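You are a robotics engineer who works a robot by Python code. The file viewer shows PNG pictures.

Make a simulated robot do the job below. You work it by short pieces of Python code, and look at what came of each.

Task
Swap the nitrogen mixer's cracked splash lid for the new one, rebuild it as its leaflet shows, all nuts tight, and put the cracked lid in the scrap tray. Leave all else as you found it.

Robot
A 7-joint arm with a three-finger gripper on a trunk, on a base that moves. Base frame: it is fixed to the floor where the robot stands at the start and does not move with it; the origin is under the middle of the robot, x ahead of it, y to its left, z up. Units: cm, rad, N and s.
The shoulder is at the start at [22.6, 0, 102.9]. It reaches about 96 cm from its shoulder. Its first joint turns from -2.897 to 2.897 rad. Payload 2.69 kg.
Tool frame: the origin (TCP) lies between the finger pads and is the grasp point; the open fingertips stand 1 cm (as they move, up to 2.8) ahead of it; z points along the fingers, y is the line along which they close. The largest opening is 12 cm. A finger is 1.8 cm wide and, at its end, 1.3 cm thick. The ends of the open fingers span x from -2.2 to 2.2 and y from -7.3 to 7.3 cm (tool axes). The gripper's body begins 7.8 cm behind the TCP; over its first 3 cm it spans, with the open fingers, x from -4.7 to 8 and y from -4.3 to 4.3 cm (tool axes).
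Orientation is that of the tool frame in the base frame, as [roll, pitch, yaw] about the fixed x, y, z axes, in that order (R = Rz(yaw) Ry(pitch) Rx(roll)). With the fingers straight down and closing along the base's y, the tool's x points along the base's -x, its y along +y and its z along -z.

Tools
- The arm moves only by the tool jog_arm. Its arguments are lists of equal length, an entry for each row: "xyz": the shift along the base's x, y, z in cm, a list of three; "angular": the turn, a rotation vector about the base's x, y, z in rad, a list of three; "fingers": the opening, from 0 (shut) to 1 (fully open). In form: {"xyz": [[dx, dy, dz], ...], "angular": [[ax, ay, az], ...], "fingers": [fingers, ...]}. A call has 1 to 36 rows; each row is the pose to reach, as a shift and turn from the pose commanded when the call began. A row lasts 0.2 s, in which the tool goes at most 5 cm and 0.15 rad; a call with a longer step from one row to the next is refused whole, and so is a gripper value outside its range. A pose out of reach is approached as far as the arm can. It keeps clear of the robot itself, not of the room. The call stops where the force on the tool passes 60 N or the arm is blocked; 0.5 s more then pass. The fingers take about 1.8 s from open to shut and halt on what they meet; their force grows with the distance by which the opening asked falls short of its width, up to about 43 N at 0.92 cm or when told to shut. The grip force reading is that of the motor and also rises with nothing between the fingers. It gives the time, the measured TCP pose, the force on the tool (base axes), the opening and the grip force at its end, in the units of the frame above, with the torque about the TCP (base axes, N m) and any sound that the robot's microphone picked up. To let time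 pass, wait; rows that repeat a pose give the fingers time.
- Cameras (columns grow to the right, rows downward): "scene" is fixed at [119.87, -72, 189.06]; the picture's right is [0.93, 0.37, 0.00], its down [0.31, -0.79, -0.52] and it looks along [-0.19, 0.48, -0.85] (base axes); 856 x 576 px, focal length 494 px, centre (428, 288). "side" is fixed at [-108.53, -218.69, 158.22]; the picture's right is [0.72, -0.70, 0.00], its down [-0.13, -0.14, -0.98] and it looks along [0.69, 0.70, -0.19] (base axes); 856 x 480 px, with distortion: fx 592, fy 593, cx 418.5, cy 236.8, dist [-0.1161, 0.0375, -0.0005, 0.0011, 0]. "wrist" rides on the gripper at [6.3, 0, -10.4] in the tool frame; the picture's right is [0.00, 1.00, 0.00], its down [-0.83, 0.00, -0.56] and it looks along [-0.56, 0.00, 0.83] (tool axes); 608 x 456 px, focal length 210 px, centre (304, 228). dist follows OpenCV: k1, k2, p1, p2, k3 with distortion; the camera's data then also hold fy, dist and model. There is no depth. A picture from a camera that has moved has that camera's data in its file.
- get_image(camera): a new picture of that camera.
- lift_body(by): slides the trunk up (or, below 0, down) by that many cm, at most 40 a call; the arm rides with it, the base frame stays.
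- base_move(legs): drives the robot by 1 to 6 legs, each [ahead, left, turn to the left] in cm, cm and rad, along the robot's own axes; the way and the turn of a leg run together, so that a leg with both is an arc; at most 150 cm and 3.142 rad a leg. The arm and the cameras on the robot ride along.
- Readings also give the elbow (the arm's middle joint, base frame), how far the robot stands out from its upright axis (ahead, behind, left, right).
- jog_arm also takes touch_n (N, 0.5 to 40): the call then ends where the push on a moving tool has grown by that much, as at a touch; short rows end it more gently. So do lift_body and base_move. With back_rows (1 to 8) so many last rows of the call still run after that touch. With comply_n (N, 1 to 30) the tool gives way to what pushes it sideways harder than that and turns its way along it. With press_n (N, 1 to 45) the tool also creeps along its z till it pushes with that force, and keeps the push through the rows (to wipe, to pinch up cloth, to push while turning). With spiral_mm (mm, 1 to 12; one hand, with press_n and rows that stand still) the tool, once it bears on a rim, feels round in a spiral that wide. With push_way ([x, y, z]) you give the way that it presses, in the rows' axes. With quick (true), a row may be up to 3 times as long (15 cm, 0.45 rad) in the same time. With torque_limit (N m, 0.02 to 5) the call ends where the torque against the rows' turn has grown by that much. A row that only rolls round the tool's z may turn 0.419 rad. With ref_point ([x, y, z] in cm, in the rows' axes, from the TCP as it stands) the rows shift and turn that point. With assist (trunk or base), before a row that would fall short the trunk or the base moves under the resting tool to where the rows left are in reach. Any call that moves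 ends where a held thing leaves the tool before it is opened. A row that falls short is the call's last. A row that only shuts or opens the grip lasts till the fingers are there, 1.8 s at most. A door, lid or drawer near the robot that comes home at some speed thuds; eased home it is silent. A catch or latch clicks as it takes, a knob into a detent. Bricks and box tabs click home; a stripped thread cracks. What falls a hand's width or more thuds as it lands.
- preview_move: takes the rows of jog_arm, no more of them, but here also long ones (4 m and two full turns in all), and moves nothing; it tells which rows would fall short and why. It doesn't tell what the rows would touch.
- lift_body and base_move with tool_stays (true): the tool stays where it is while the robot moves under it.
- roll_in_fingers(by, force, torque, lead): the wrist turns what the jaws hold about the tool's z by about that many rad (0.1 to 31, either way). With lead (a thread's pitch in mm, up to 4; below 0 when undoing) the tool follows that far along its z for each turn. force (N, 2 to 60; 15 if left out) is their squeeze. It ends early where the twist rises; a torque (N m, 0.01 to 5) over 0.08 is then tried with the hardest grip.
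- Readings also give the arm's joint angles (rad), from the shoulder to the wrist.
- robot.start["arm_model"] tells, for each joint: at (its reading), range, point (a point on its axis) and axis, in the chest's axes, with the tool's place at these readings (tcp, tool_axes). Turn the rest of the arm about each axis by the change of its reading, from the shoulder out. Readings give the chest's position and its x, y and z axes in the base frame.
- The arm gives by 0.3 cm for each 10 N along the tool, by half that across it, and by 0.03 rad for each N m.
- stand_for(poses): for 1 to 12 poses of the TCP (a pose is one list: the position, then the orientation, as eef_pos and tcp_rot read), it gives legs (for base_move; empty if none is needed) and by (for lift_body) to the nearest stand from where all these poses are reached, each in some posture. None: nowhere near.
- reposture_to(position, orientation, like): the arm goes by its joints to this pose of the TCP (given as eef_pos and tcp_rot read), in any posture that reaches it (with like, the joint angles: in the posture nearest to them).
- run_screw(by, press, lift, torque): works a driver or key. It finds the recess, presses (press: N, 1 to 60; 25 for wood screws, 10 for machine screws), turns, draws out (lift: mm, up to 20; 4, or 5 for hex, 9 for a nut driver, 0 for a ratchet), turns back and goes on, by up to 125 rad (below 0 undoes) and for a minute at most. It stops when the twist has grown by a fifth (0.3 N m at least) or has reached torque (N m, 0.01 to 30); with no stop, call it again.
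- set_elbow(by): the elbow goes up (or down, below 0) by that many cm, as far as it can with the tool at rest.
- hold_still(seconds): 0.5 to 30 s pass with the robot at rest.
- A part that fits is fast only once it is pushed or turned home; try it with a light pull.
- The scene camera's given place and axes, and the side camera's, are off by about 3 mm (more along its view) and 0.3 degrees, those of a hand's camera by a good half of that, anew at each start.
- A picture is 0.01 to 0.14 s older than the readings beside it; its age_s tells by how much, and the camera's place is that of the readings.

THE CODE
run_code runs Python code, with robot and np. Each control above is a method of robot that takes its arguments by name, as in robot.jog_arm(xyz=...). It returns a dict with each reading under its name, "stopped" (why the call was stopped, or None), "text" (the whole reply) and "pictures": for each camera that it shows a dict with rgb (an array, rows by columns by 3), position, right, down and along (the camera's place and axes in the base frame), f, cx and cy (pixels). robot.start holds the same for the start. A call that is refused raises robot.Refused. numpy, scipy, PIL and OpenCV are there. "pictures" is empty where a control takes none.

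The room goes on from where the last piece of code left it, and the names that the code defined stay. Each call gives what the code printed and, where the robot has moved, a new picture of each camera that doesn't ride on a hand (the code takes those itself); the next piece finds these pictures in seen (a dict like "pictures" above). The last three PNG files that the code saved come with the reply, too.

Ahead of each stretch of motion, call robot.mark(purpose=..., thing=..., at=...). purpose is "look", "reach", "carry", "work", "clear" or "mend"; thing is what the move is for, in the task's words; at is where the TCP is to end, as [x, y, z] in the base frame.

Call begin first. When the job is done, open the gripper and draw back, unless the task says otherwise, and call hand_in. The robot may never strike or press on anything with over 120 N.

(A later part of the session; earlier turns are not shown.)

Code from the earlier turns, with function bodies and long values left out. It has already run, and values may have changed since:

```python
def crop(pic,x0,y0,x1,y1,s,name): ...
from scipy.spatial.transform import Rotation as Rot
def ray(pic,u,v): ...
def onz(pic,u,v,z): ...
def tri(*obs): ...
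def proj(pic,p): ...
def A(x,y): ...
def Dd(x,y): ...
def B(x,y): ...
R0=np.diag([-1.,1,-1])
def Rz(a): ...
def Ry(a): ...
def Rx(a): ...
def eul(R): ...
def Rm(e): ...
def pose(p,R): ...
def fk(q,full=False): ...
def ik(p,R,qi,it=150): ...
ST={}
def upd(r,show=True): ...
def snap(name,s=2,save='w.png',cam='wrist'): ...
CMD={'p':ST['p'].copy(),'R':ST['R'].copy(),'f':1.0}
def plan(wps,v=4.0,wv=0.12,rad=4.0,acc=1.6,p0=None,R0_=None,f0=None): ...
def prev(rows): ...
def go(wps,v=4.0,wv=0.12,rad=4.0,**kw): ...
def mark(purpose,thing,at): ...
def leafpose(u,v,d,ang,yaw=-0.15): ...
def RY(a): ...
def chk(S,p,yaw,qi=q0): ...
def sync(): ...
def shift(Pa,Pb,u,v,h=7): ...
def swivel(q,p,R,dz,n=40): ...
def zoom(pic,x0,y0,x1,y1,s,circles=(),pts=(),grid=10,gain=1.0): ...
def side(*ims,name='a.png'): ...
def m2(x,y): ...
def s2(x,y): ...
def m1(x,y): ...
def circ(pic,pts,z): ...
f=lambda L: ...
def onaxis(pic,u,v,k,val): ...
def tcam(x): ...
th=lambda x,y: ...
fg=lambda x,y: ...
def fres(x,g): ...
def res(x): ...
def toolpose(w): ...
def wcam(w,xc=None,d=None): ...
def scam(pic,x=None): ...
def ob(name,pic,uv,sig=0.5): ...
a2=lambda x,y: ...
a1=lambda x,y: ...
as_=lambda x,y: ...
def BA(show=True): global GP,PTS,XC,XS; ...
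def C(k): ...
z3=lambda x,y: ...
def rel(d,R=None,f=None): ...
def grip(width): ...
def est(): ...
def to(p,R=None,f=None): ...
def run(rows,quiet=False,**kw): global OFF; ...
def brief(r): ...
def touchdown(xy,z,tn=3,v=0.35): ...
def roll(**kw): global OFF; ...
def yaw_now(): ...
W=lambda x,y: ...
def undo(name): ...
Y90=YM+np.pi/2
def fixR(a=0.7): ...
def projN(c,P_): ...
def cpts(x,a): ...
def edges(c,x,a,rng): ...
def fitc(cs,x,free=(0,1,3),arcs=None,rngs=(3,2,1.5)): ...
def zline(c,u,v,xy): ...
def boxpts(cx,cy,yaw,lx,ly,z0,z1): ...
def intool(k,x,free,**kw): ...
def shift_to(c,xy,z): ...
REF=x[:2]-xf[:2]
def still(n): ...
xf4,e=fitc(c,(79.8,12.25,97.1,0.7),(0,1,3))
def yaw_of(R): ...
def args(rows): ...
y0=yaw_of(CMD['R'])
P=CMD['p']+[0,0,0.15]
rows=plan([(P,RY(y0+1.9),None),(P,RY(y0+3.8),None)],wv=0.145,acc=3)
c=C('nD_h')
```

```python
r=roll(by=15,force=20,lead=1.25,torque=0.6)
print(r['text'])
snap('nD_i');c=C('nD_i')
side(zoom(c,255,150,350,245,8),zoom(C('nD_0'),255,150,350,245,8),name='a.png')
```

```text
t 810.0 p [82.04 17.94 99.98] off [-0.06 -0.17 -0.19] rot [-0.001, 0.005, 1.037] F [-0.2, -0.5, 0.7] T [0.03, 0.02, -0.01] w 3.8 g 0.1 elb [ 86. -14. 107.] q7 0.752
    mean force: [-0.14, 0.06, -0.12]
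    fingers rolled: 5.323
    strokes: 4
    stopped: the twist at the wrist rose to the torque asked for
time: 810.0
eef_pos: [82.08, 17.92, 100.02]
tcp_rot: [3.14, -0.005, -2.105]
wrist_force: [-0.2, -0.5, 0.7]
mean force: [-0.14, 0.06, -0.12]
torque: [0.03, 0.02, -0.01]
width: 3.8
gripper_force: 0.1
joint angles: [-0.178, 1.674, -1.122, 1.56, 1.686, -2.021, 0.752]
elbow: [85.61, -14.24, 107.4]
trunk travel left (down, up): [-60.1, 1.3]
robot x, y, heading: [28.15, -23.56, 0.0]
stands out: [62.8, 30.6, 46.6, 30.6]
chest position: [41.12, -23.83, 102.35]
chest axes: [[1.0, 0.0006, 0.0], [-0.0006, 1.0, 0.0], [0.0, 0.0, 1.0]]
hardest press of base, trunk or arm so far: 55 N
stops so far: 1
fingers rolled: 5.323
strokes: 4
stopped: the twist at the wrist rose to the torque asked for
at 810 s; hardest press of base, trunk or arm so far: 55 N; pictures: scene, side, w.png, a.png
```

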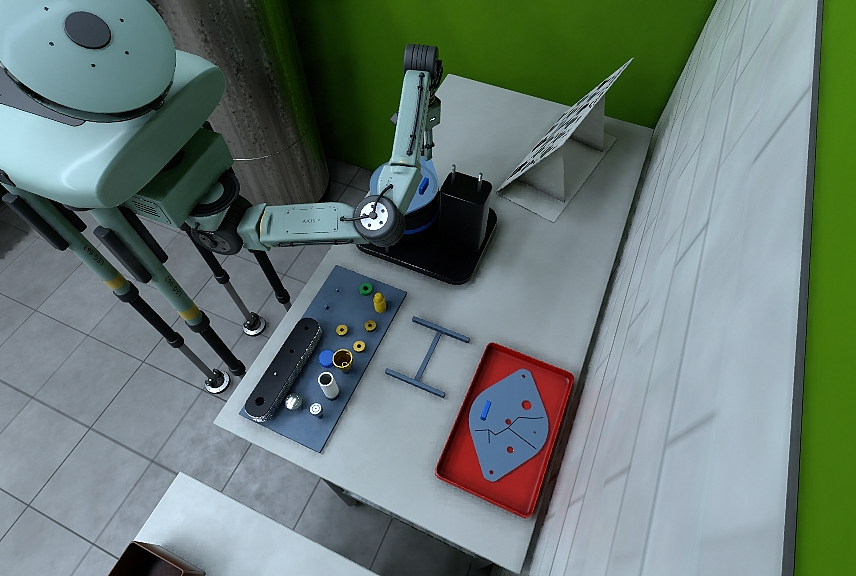

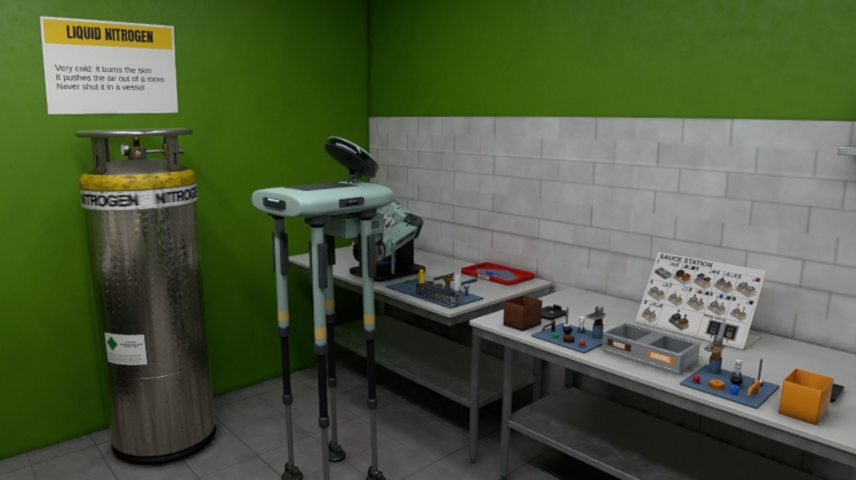

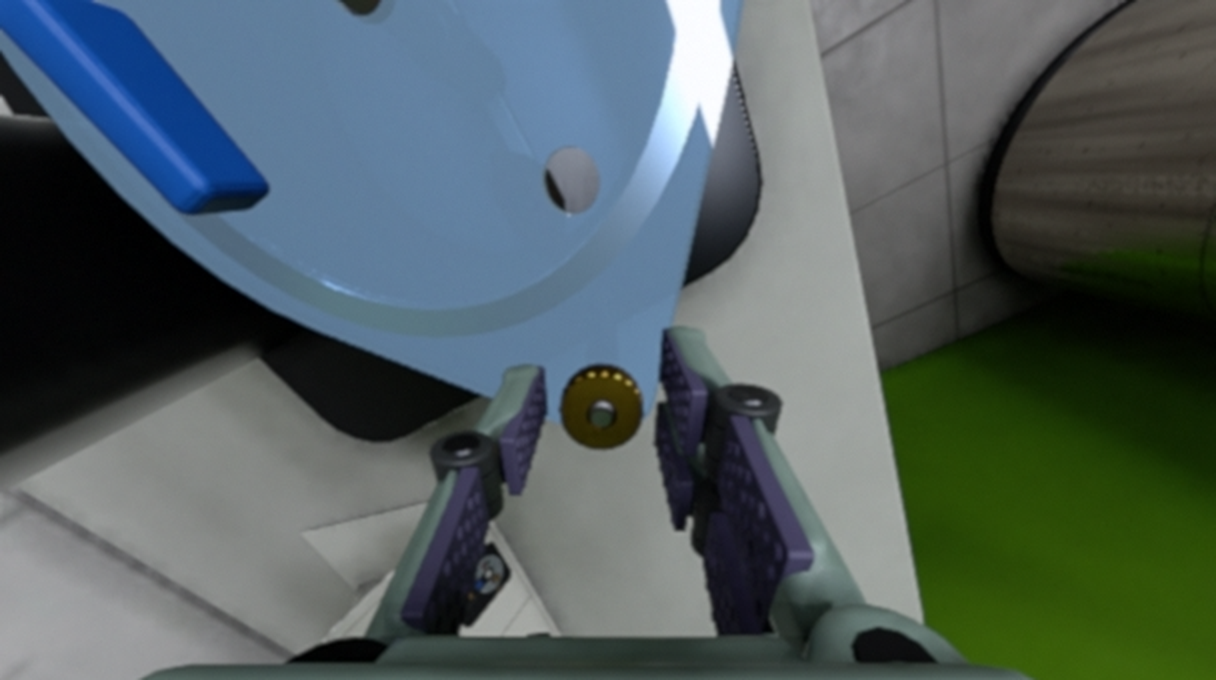

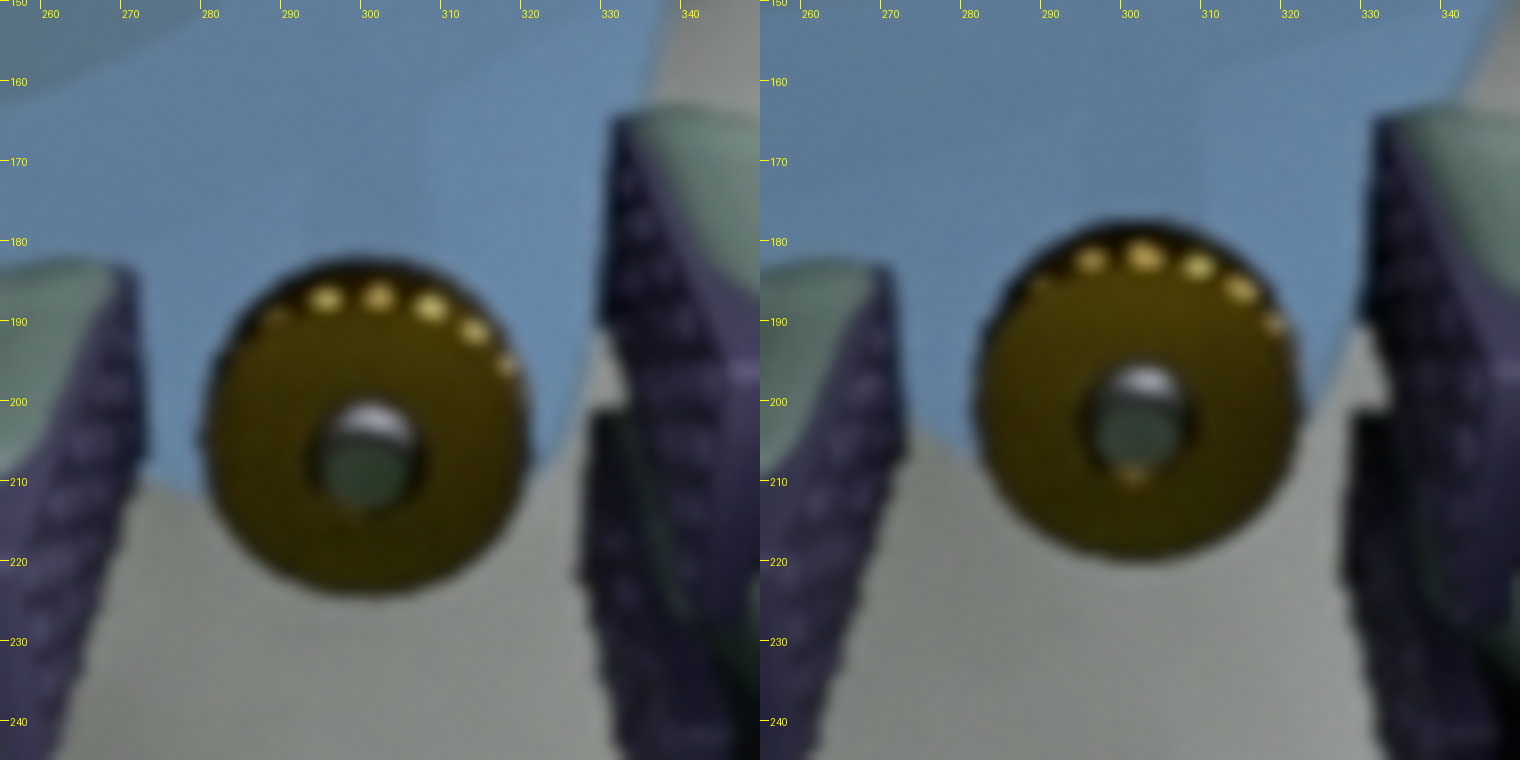

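```python
mark('clear','lid nut',[82.1,17.9,104])
mark('reach','lid nut',[80.3,-30.3,83.8])
WP=[rel([0,0,5.5]),to([80,6,107],RY(1.3)),to([80.2,-14,104],RY(Y90)),to([80.3,-28,95]),to([80.3,-30.3,90]),to([80.3,-30.3,86.6])]
rows=plan(WP,rad=4);prev(rows);run(rows)
snap('nC_b');c=C('nC_b')
x,e=fitc(c,(80.3,-30.3,81.9,1.38),(0,1,3),arcs=[(-10,190)]);print(x,e)
x2,e=fitc(c,(80.3,-30.3,81.9,0.45),(0,1,3));print(x2,e)
side(zoom(c,260,140,345,225,9,circles=[x,x2]),name='a.png')
```

```text
19 every row is in reach
t 814.2 p [ 80.4 -30.5  86.6] off [ 0.01 -0.31 -0.19] rot [-0.001, -0.004, 1.536] F [-0.2, 0.1, 0.2] T [0.02, 0.01, -0.01] w 3.8 g 0.1 elb [ 58. -59. 108.] q7 -0.536
[ 80.33 -29.98  81.9    1.4 ] 0.02
[ 80.36 -30.02  81.9    0.43] 0.24
at 814 s; hardest press of base, trunk or arm so far: 55 N; pictures: scene, side, w.png, a.png
```

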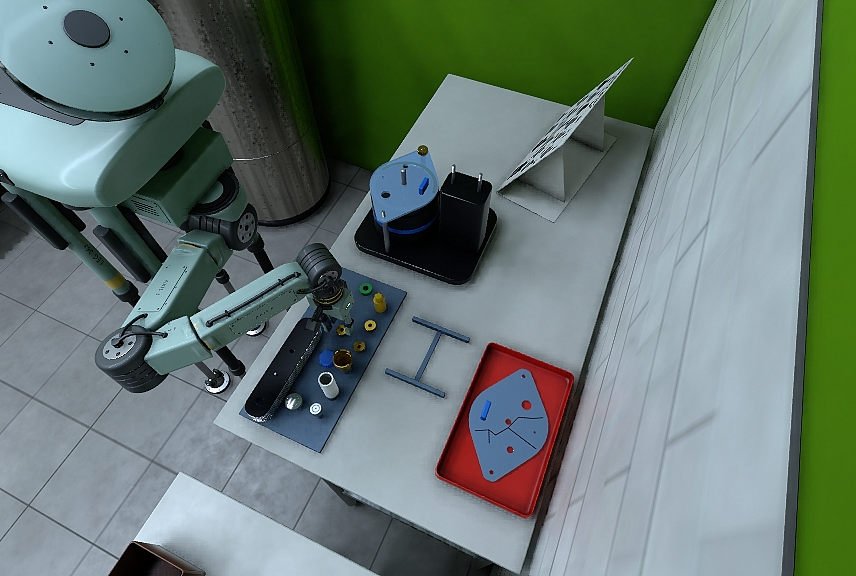

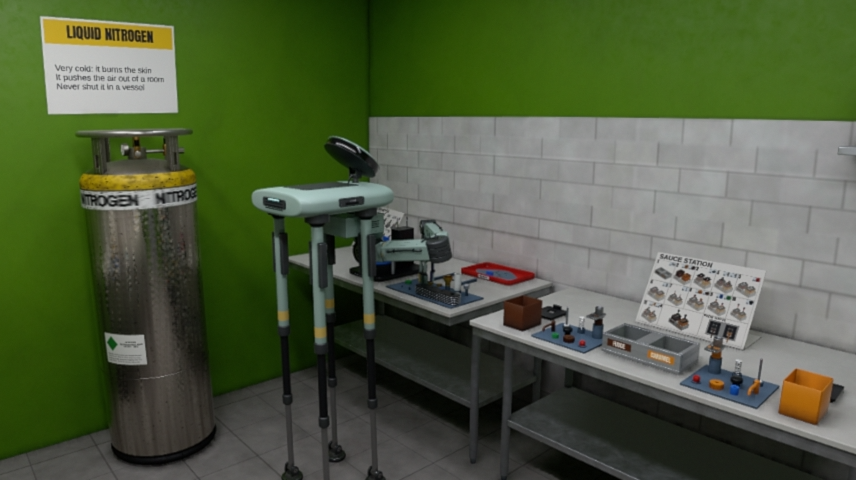

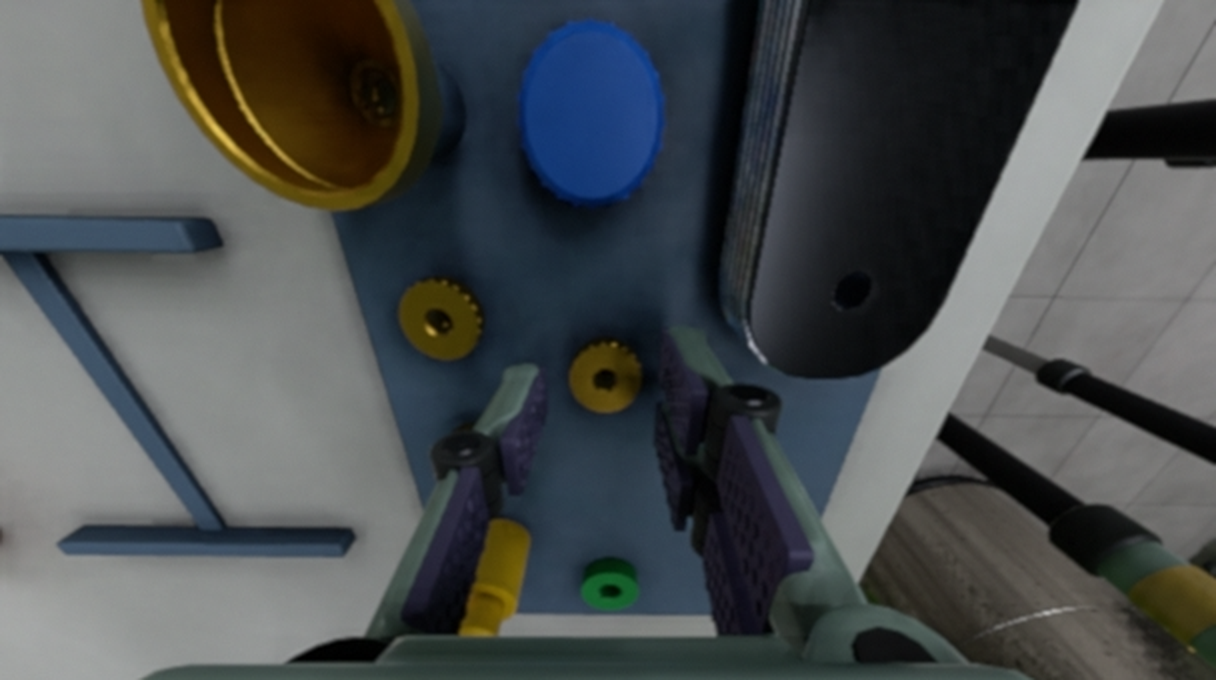

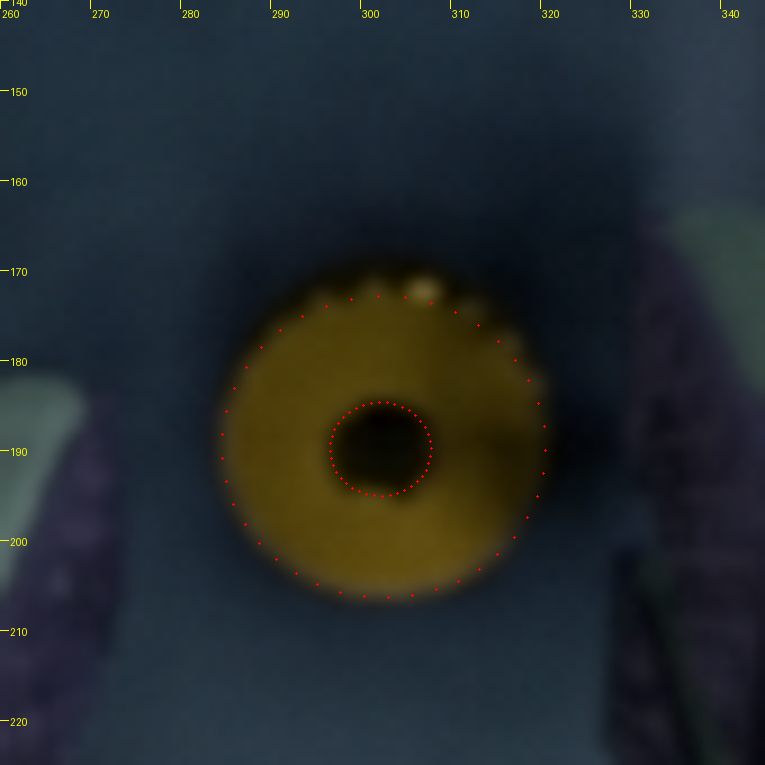

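```python
go([(shift_to(c,(80.34,-30.17),83.9),None,None)],v=1.0,touch_n=5)
grip(1.85)
snap('nC_g')
print(intool('nC_g',(0,0,-2.0,1.38),(0,1),arcs=[(45,135)]))
mark('carry','lid nut',[81.4,-4.93,100.8])
go([rel([0,0,9]),to([80.8,-20,103]),to([81.4,-7,107]),to([81.4,-4.95,106.3])],rad=5)
snap('nC_c');c=C('nC_c')
x,e=fitc(c,(81.4,-4.9,98.55,0.33),(0,1));print(x,e)
print(intool('nC_c',(0,0,-2.0,1.38),(0,1),arcs=[(45,135)]),intool('nC_c',(0,0,-3.2,1.38),(0,1),arcs=[(225,315)]))
side(zoom(c,265,135,340,225,10,circles=[x]),zoom(c,265,135,340,225,10),name='a.png')
```

```text
t 816.0 p [ 80.25 -30.07  83.83] off [-0.01 -0.29 -0.21] rot [-0.001, -0.004, 1.536] F [0.0, -1.4, -0.7] T [0.01, 0.0, -0.02] w 3.8 g 0.1 elb [ 59. -59. 106.] q7 -0.513
t 817.2 p [ 80.2  -30.09  83.83] off [-0.04 -0.29 -0.23] rot [-0.001, -0.004, 1.536] F [1.0, 0.5, -0.5] T [0.01, 0.04, -0.01] w 2.47 g 25.5 elb [ 58. -59. 106.] q7 -0.513
    mean force: [-0.02, -0.19, 0.1]
(array([ 0.02,  0.16, -2.  ,  1.38]), 0.01)
t 820.2 p [ 81.46  -4.8  106.35] off [ 0.   -0.19 -0.2 ] rot [-0.002, -0.002, 1.536] F [-0.3, -0.1, -0.5] T [-0.02, 0.0, 0.02] w 2.47 g 24.3 elb [ 79. -39. 120.] q7 0.033
[81.36 -4.8  98.55  0.33] 0.23
(array([ 0.01,  0.07, -2.  ,  1.38]), 0.1) (array([ 0.02,  0.18, -3.2 ,  1.38]), 0.02)
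at 820 s; hardest press of base, trunk or arm so far: 55 N; pictures: scene, side, w.png, a.png
```

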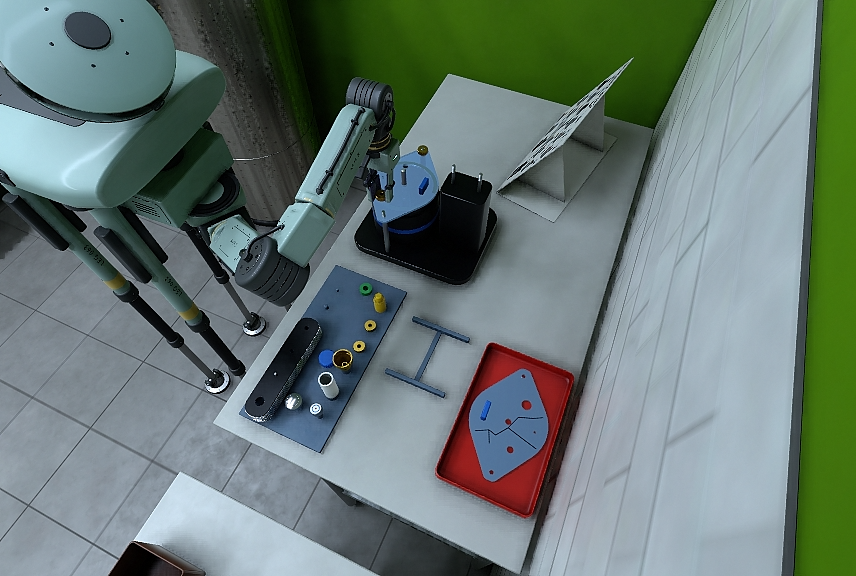

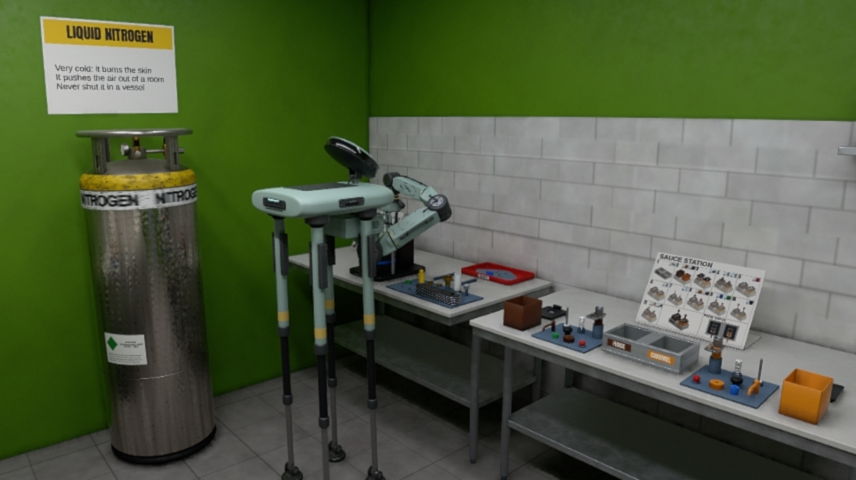

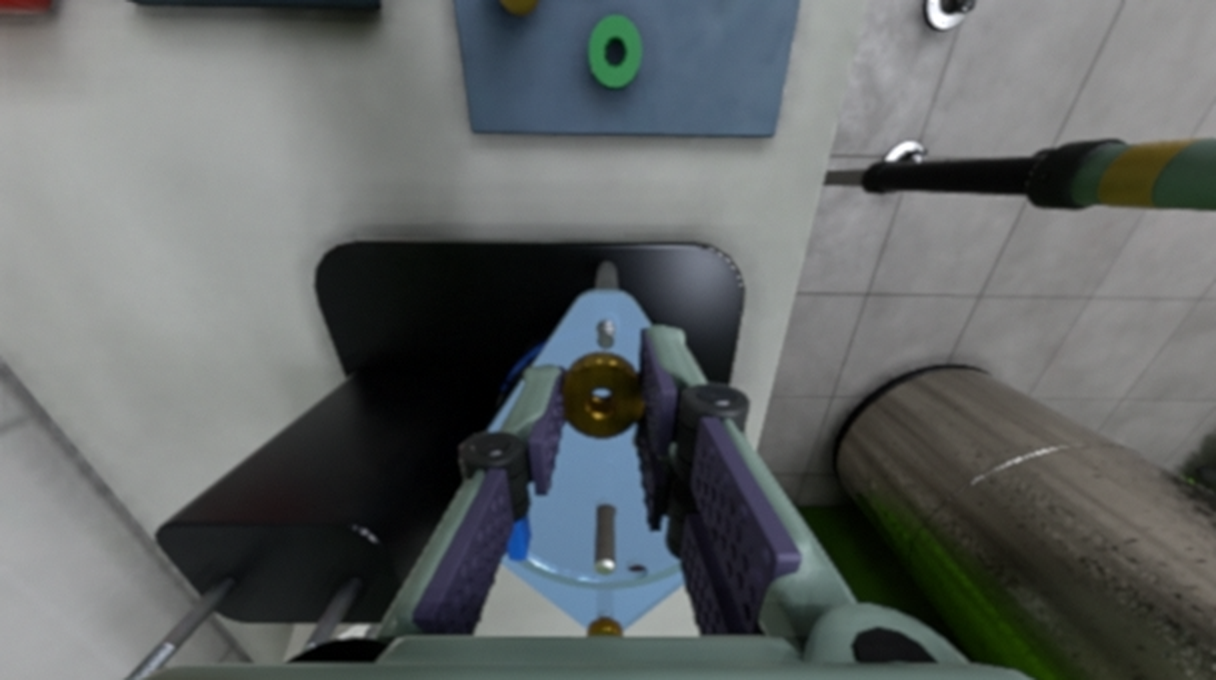

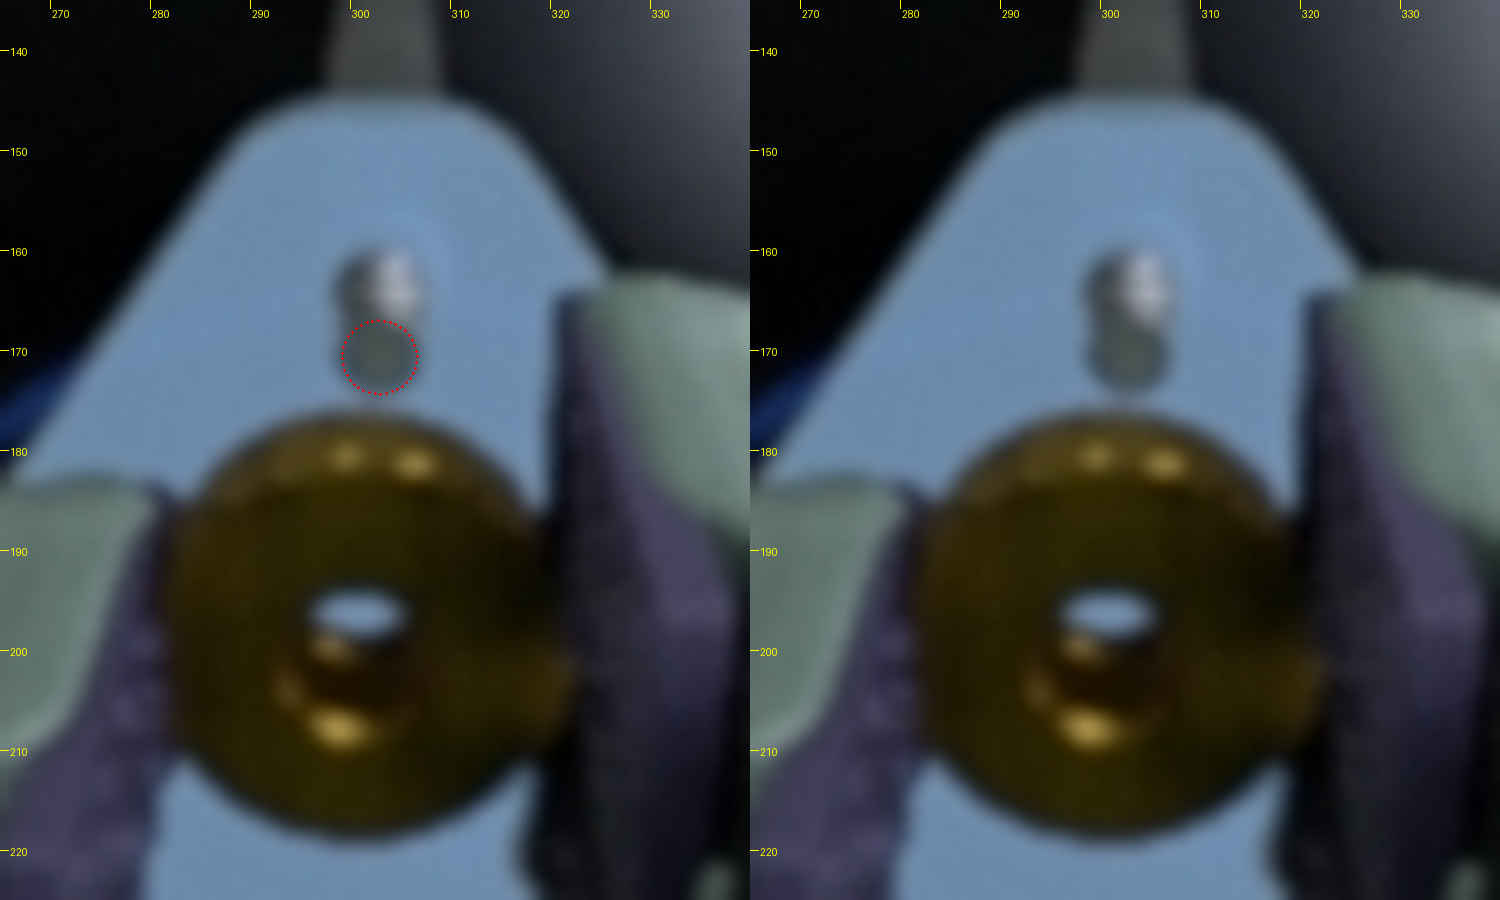

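```python
t1,e=fitc(c,(81.36,-4.8,97.1,1.9),(0,1,3),arcs=[(215,325)],rngs=(4,3,2,1.5));print(t1,e)
t1,e=fitc(c,(81.36,-4.8,97.1,1.95),(0,1),arcs=[(210,330)],rngs=(4,3,2,1.5));print(t1,e)
TGT=np.array([81.32,-4.77])
go([(shift_to(c,TGT,102.25),None,None)],v=1.5)
snap('nC_d');c=C('nC_d')
t2,e=fitc(c,t1,(0,1),arcs=[(210,330)],rngs=(4,3,2,1.5));print(t2,e,'want',TGT+t2[:2]-t1[:2],'tcp',c['tcp'])
side(zoom(c,265,135,340,225,10,circles=[t2]),zoom(C('nC_c'),265,135,340,225,10,circles=[t1]),name='a.png')
```

```text
[81.39 -4.81 97.1   1.95] 0.25
[81.39 -4.79 97.1   1.95] 0.29
t 821.9 p [ 81.14  -4.77 102.14] off [-0.05 -0.17 -0.23] rot [-0.001, -0.004, 1.536] F [0.9, -0.3, -0.3] T [0.02, 0.02, -0.03] w 2.47 g 24.6 elb [ 79. -40. 118.] q7 0.065
[81.26 -4.87 97.1   1.95] 0.43 want [81.2  -4.85] tcp [ 81.14  -4.77 102.14]
at 822 s; hardest press of base, trunk or arm so far: 55 N; pictures: scene, side, w.png, a.png
```

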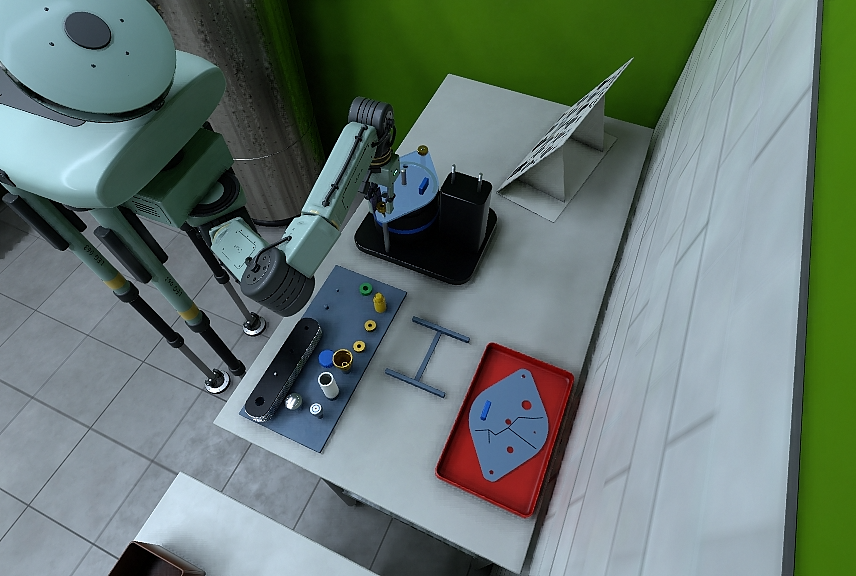

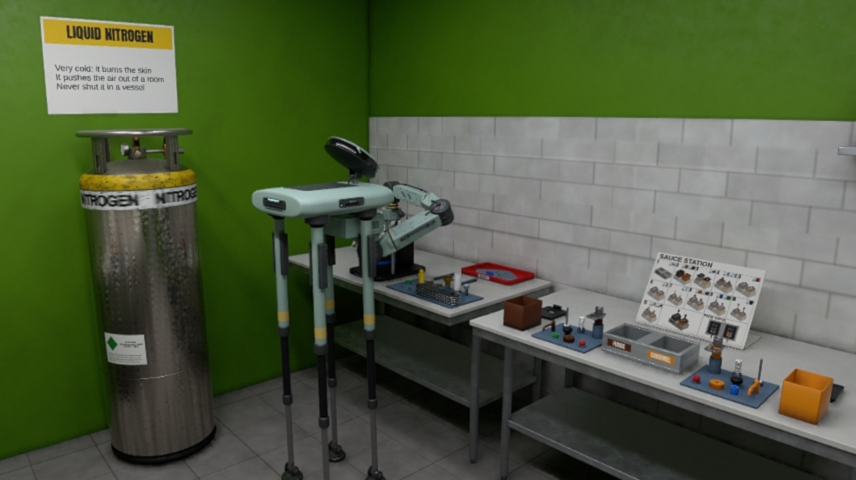

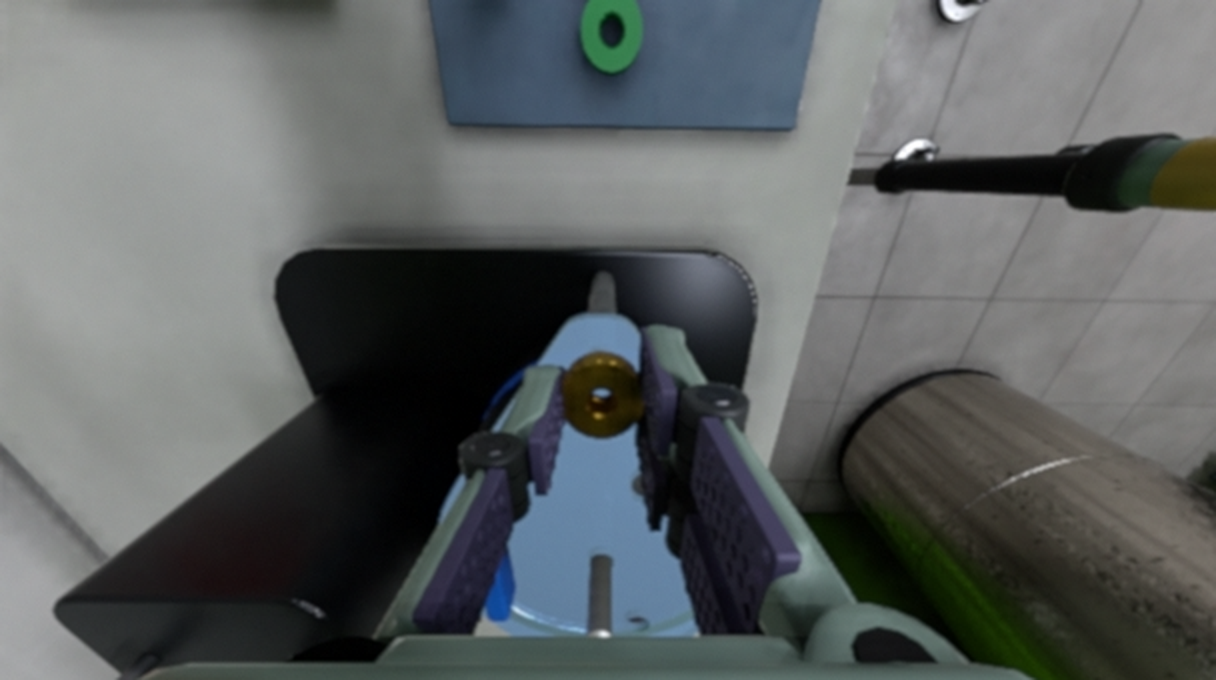

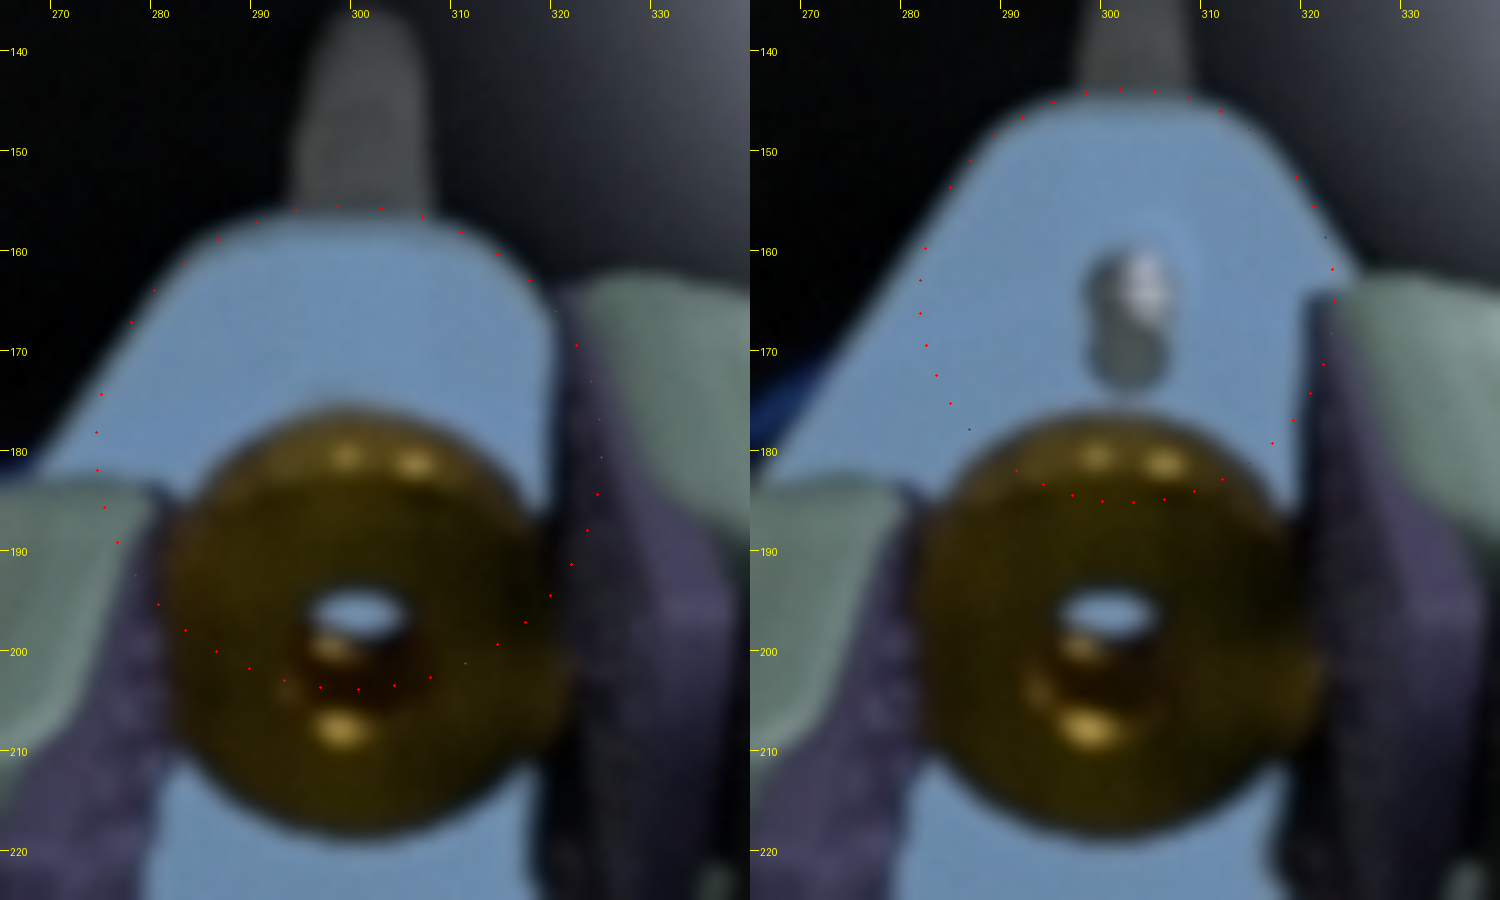

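```python
r=go([rel([0.08,-0.06,-0.2]),rel([0.08,-0.06,-1.9])],v=0.2,rad=0.1,touch_n=4)
mark('work','lid nut',[81.3,-4.85,100.2])
if ST['pm'][2]>101.2:
    r=run(still(3),press_n=6,spiral_mm=2)
snap('nC_e');c=C('nC_e')
t3,e=fitc(c,t1,(0,1),arcs=[(210,330)],rngs=(4,3,2,1.5));print(t3,e,'want',TGT+t3[:2]-t1[:2],'tcp',c['tcp'])
side(zoom(c,265,150,340,235,8),name='a.png')
```

```text
t 824.5 p [ 81.28  -4.78 100.6 ] off [-0.05 -0.17 -0.23] rot [0.003, -0.004, 1.537] F [1.0, 0.8, 0.7] T [-0.05, 0.03, 0.03] w 2.47 g 24.2 elb [ 79. -41. 117.] q7 0.068
    stopped in row 11: the force on the tool changed by as much as was asked; the commanded pose now lies on the row's line, as far along as the tool got
[81.29 -4.9  97.1   1.95] 0.47 want [81.22 -4.88] tcp [ 81.28  -4.78 100.6 ]
at 824 s; hardest press of base, trunk or arm so far: 55 N; pictures: scene, side, w.png, a.png
```

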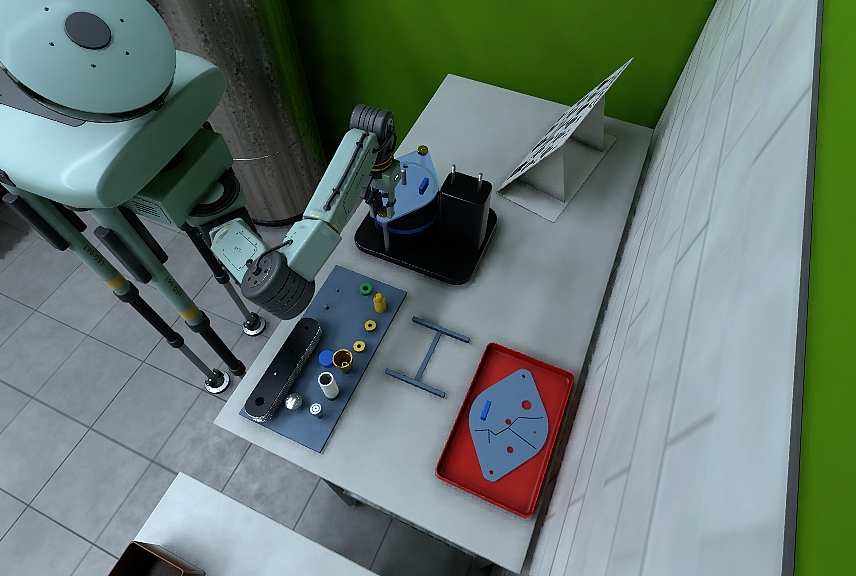

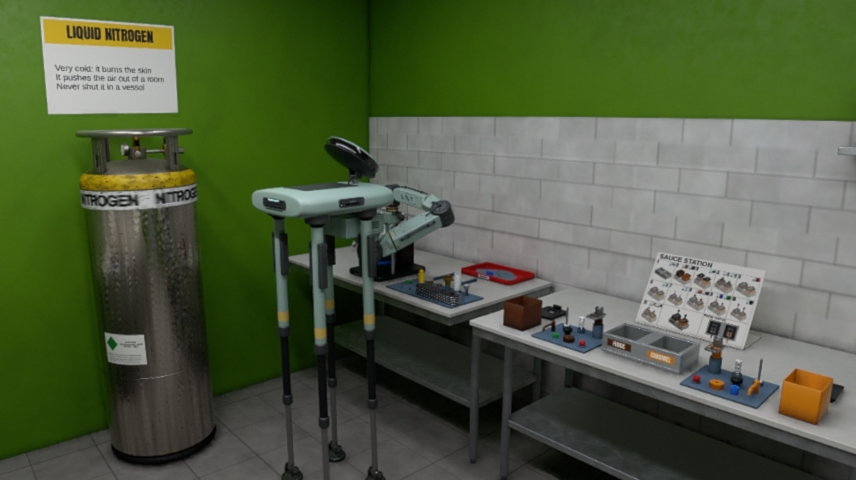

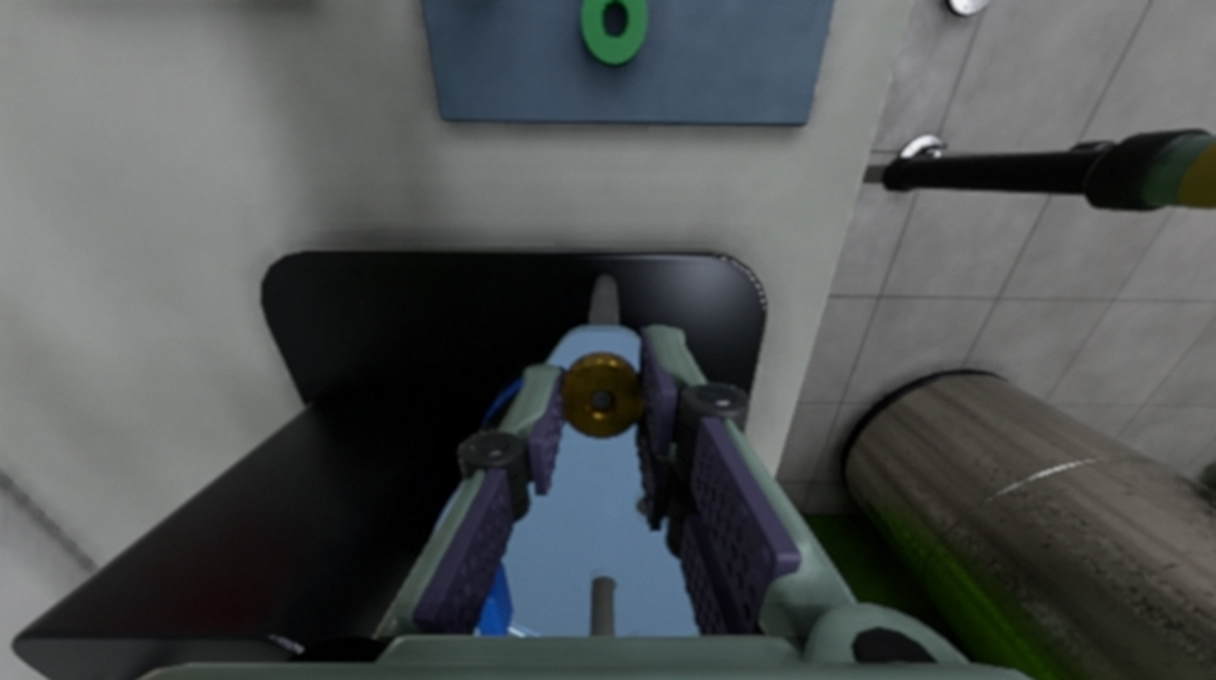

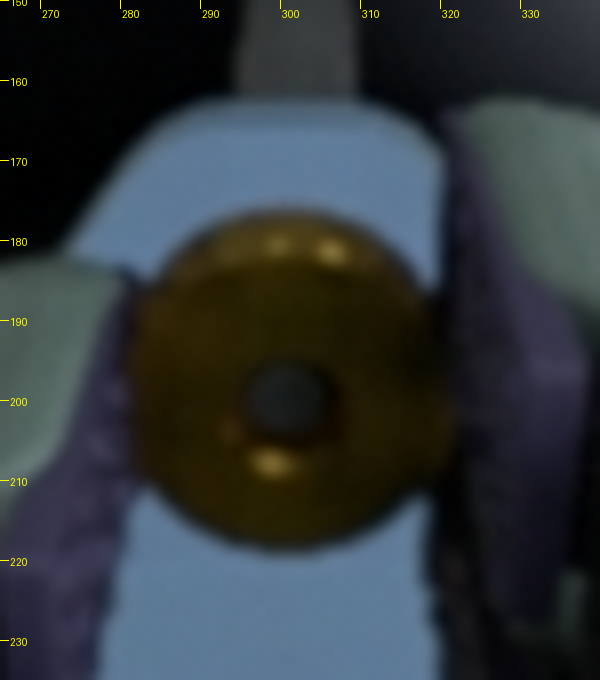

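```python
r=roll(by=31,force=20,lead=1.0,torque=0.6)
snap('nC_f');c=C('nC_f')
side(zoom(c,255,150,350,245,8),zoom(C('nC_0'),255,150,350,245,8),name='a.png')
```

```text
t 891.8 p [ 81.3   -4.93 100.32] off [-0.05 -0.17 -0.23] rot [0.007, 0.003, -1.092] F [-0.2, -0.7, 0.7] T [-0.02, 0.02, -0.01] w 3.81 g 0.0 elb [ 78. -41. 120.] q7 2.644
    mean force: [0.12, 0.05, 0.2]
    fingers rolled: 21.468
    strokes: 8
at 892 s; hardest press of base, trunk or arm so far: 55 N; pictures: scene, side, w.png, a.png
```

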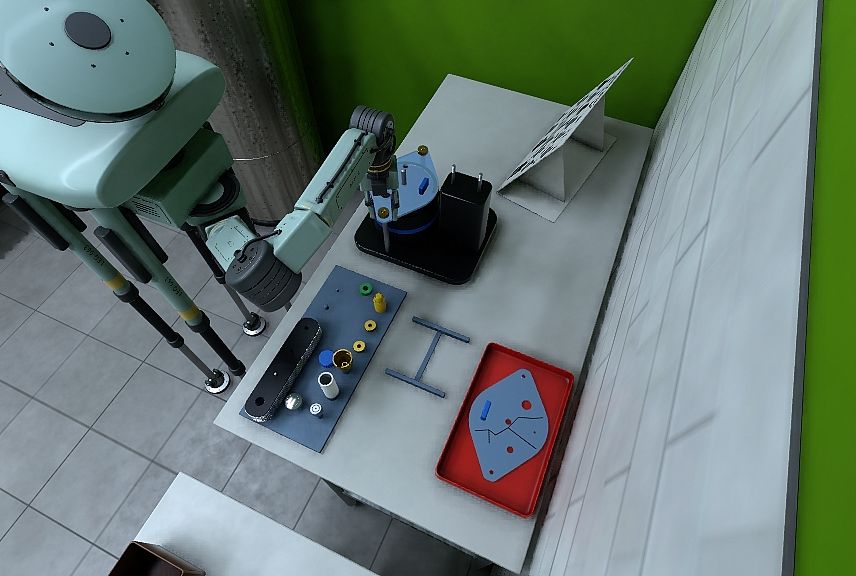

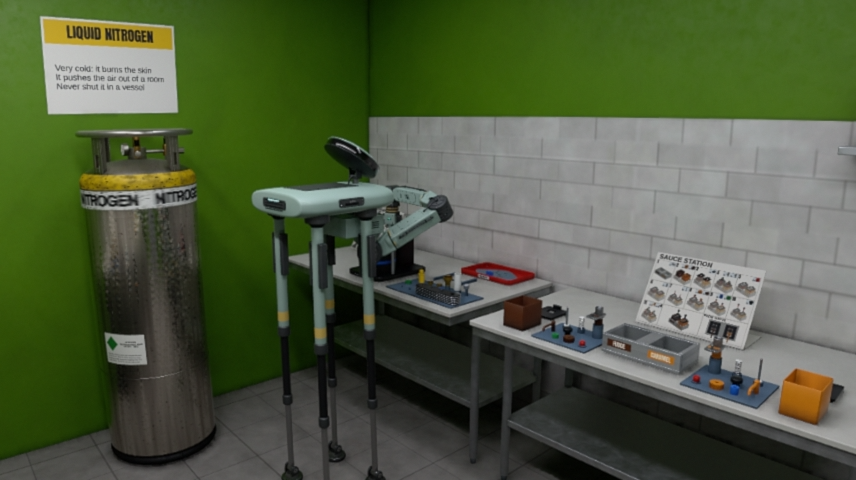

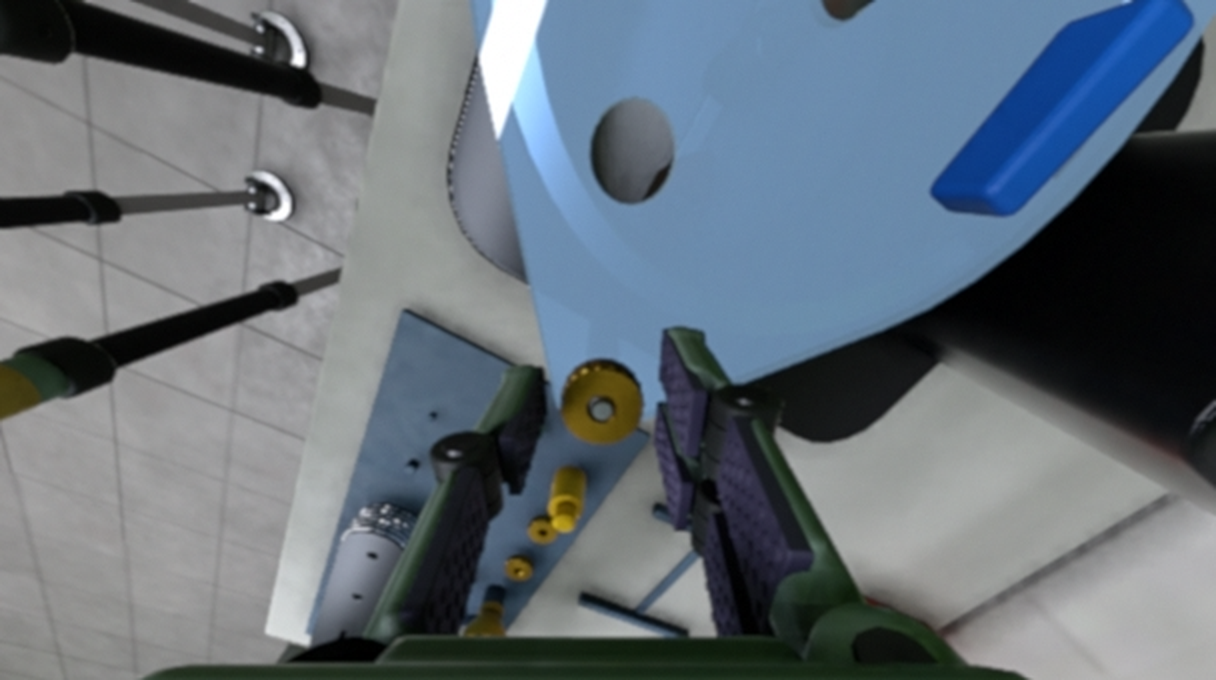

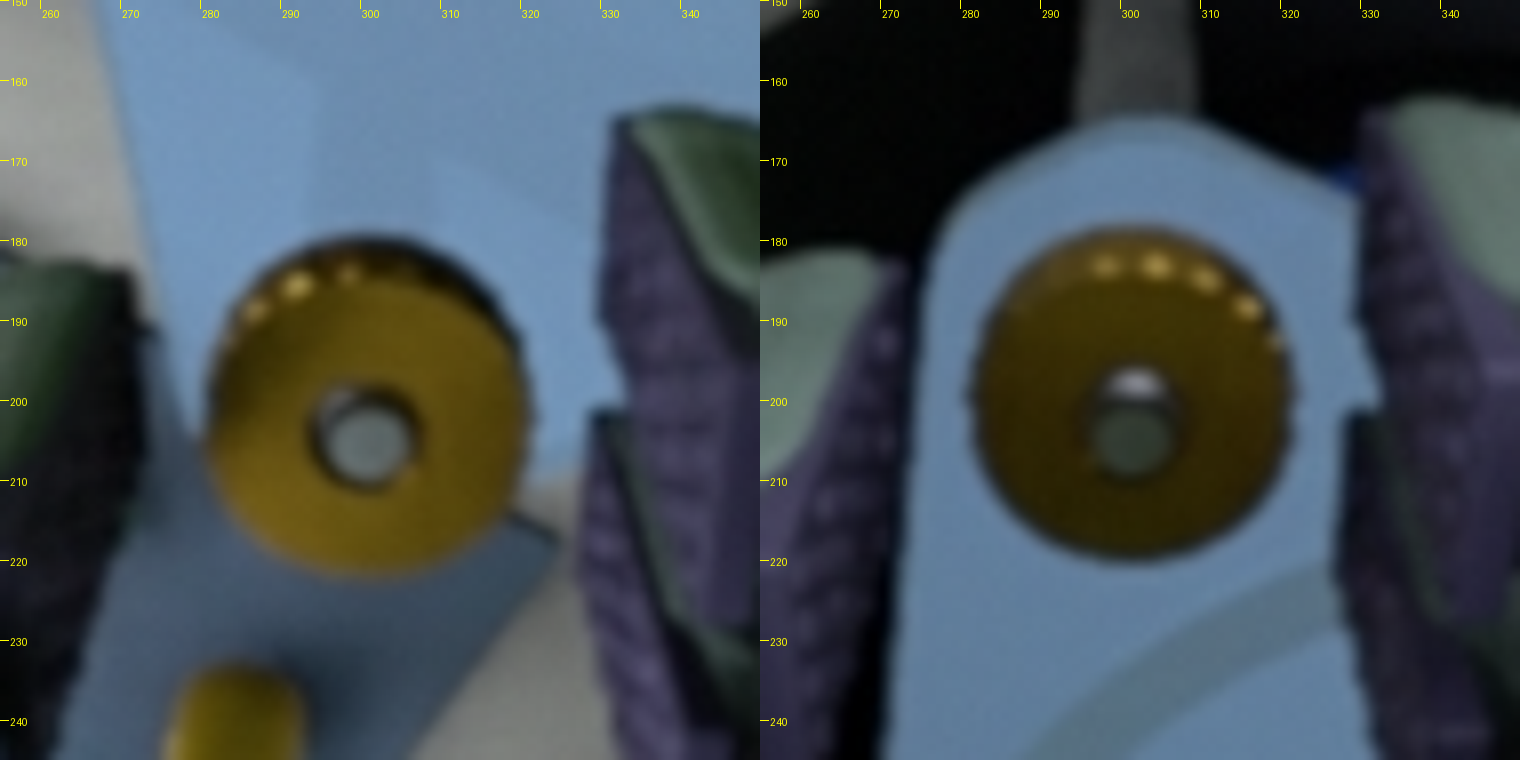

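```python
r=roll(by=15,force=20,lead=1.0,torque=0.6)
snap('nC_i');c=C('nC_i')
side(zoom(c,255,150,350,245,8),zoom(C('nC_0'),255,150,350,245,8),name='a.png')
```

```text
t 924.9 p [ 81.34  -5.02 100.24] off [-0.05 -0.17 -0.23] rot [0.002, -0.001, 0.779] F [0.2, -0.3, 0.0] T [0.01, -0.04, 0.01] w 3.81 g 0.0 elb [ 83. -39. 111.] q7 0.923
    mean force: [-0.22, -0.07, -0.18]
    fingers rolled: 4.084
    strokes: 4
    stopped: it turns too hard, or the strokes slip, at about 0.52 N m
at 925 s; hardest press of base, trunk or arm so far: 55 N; pictures: scene, side, w.png, a.png
```

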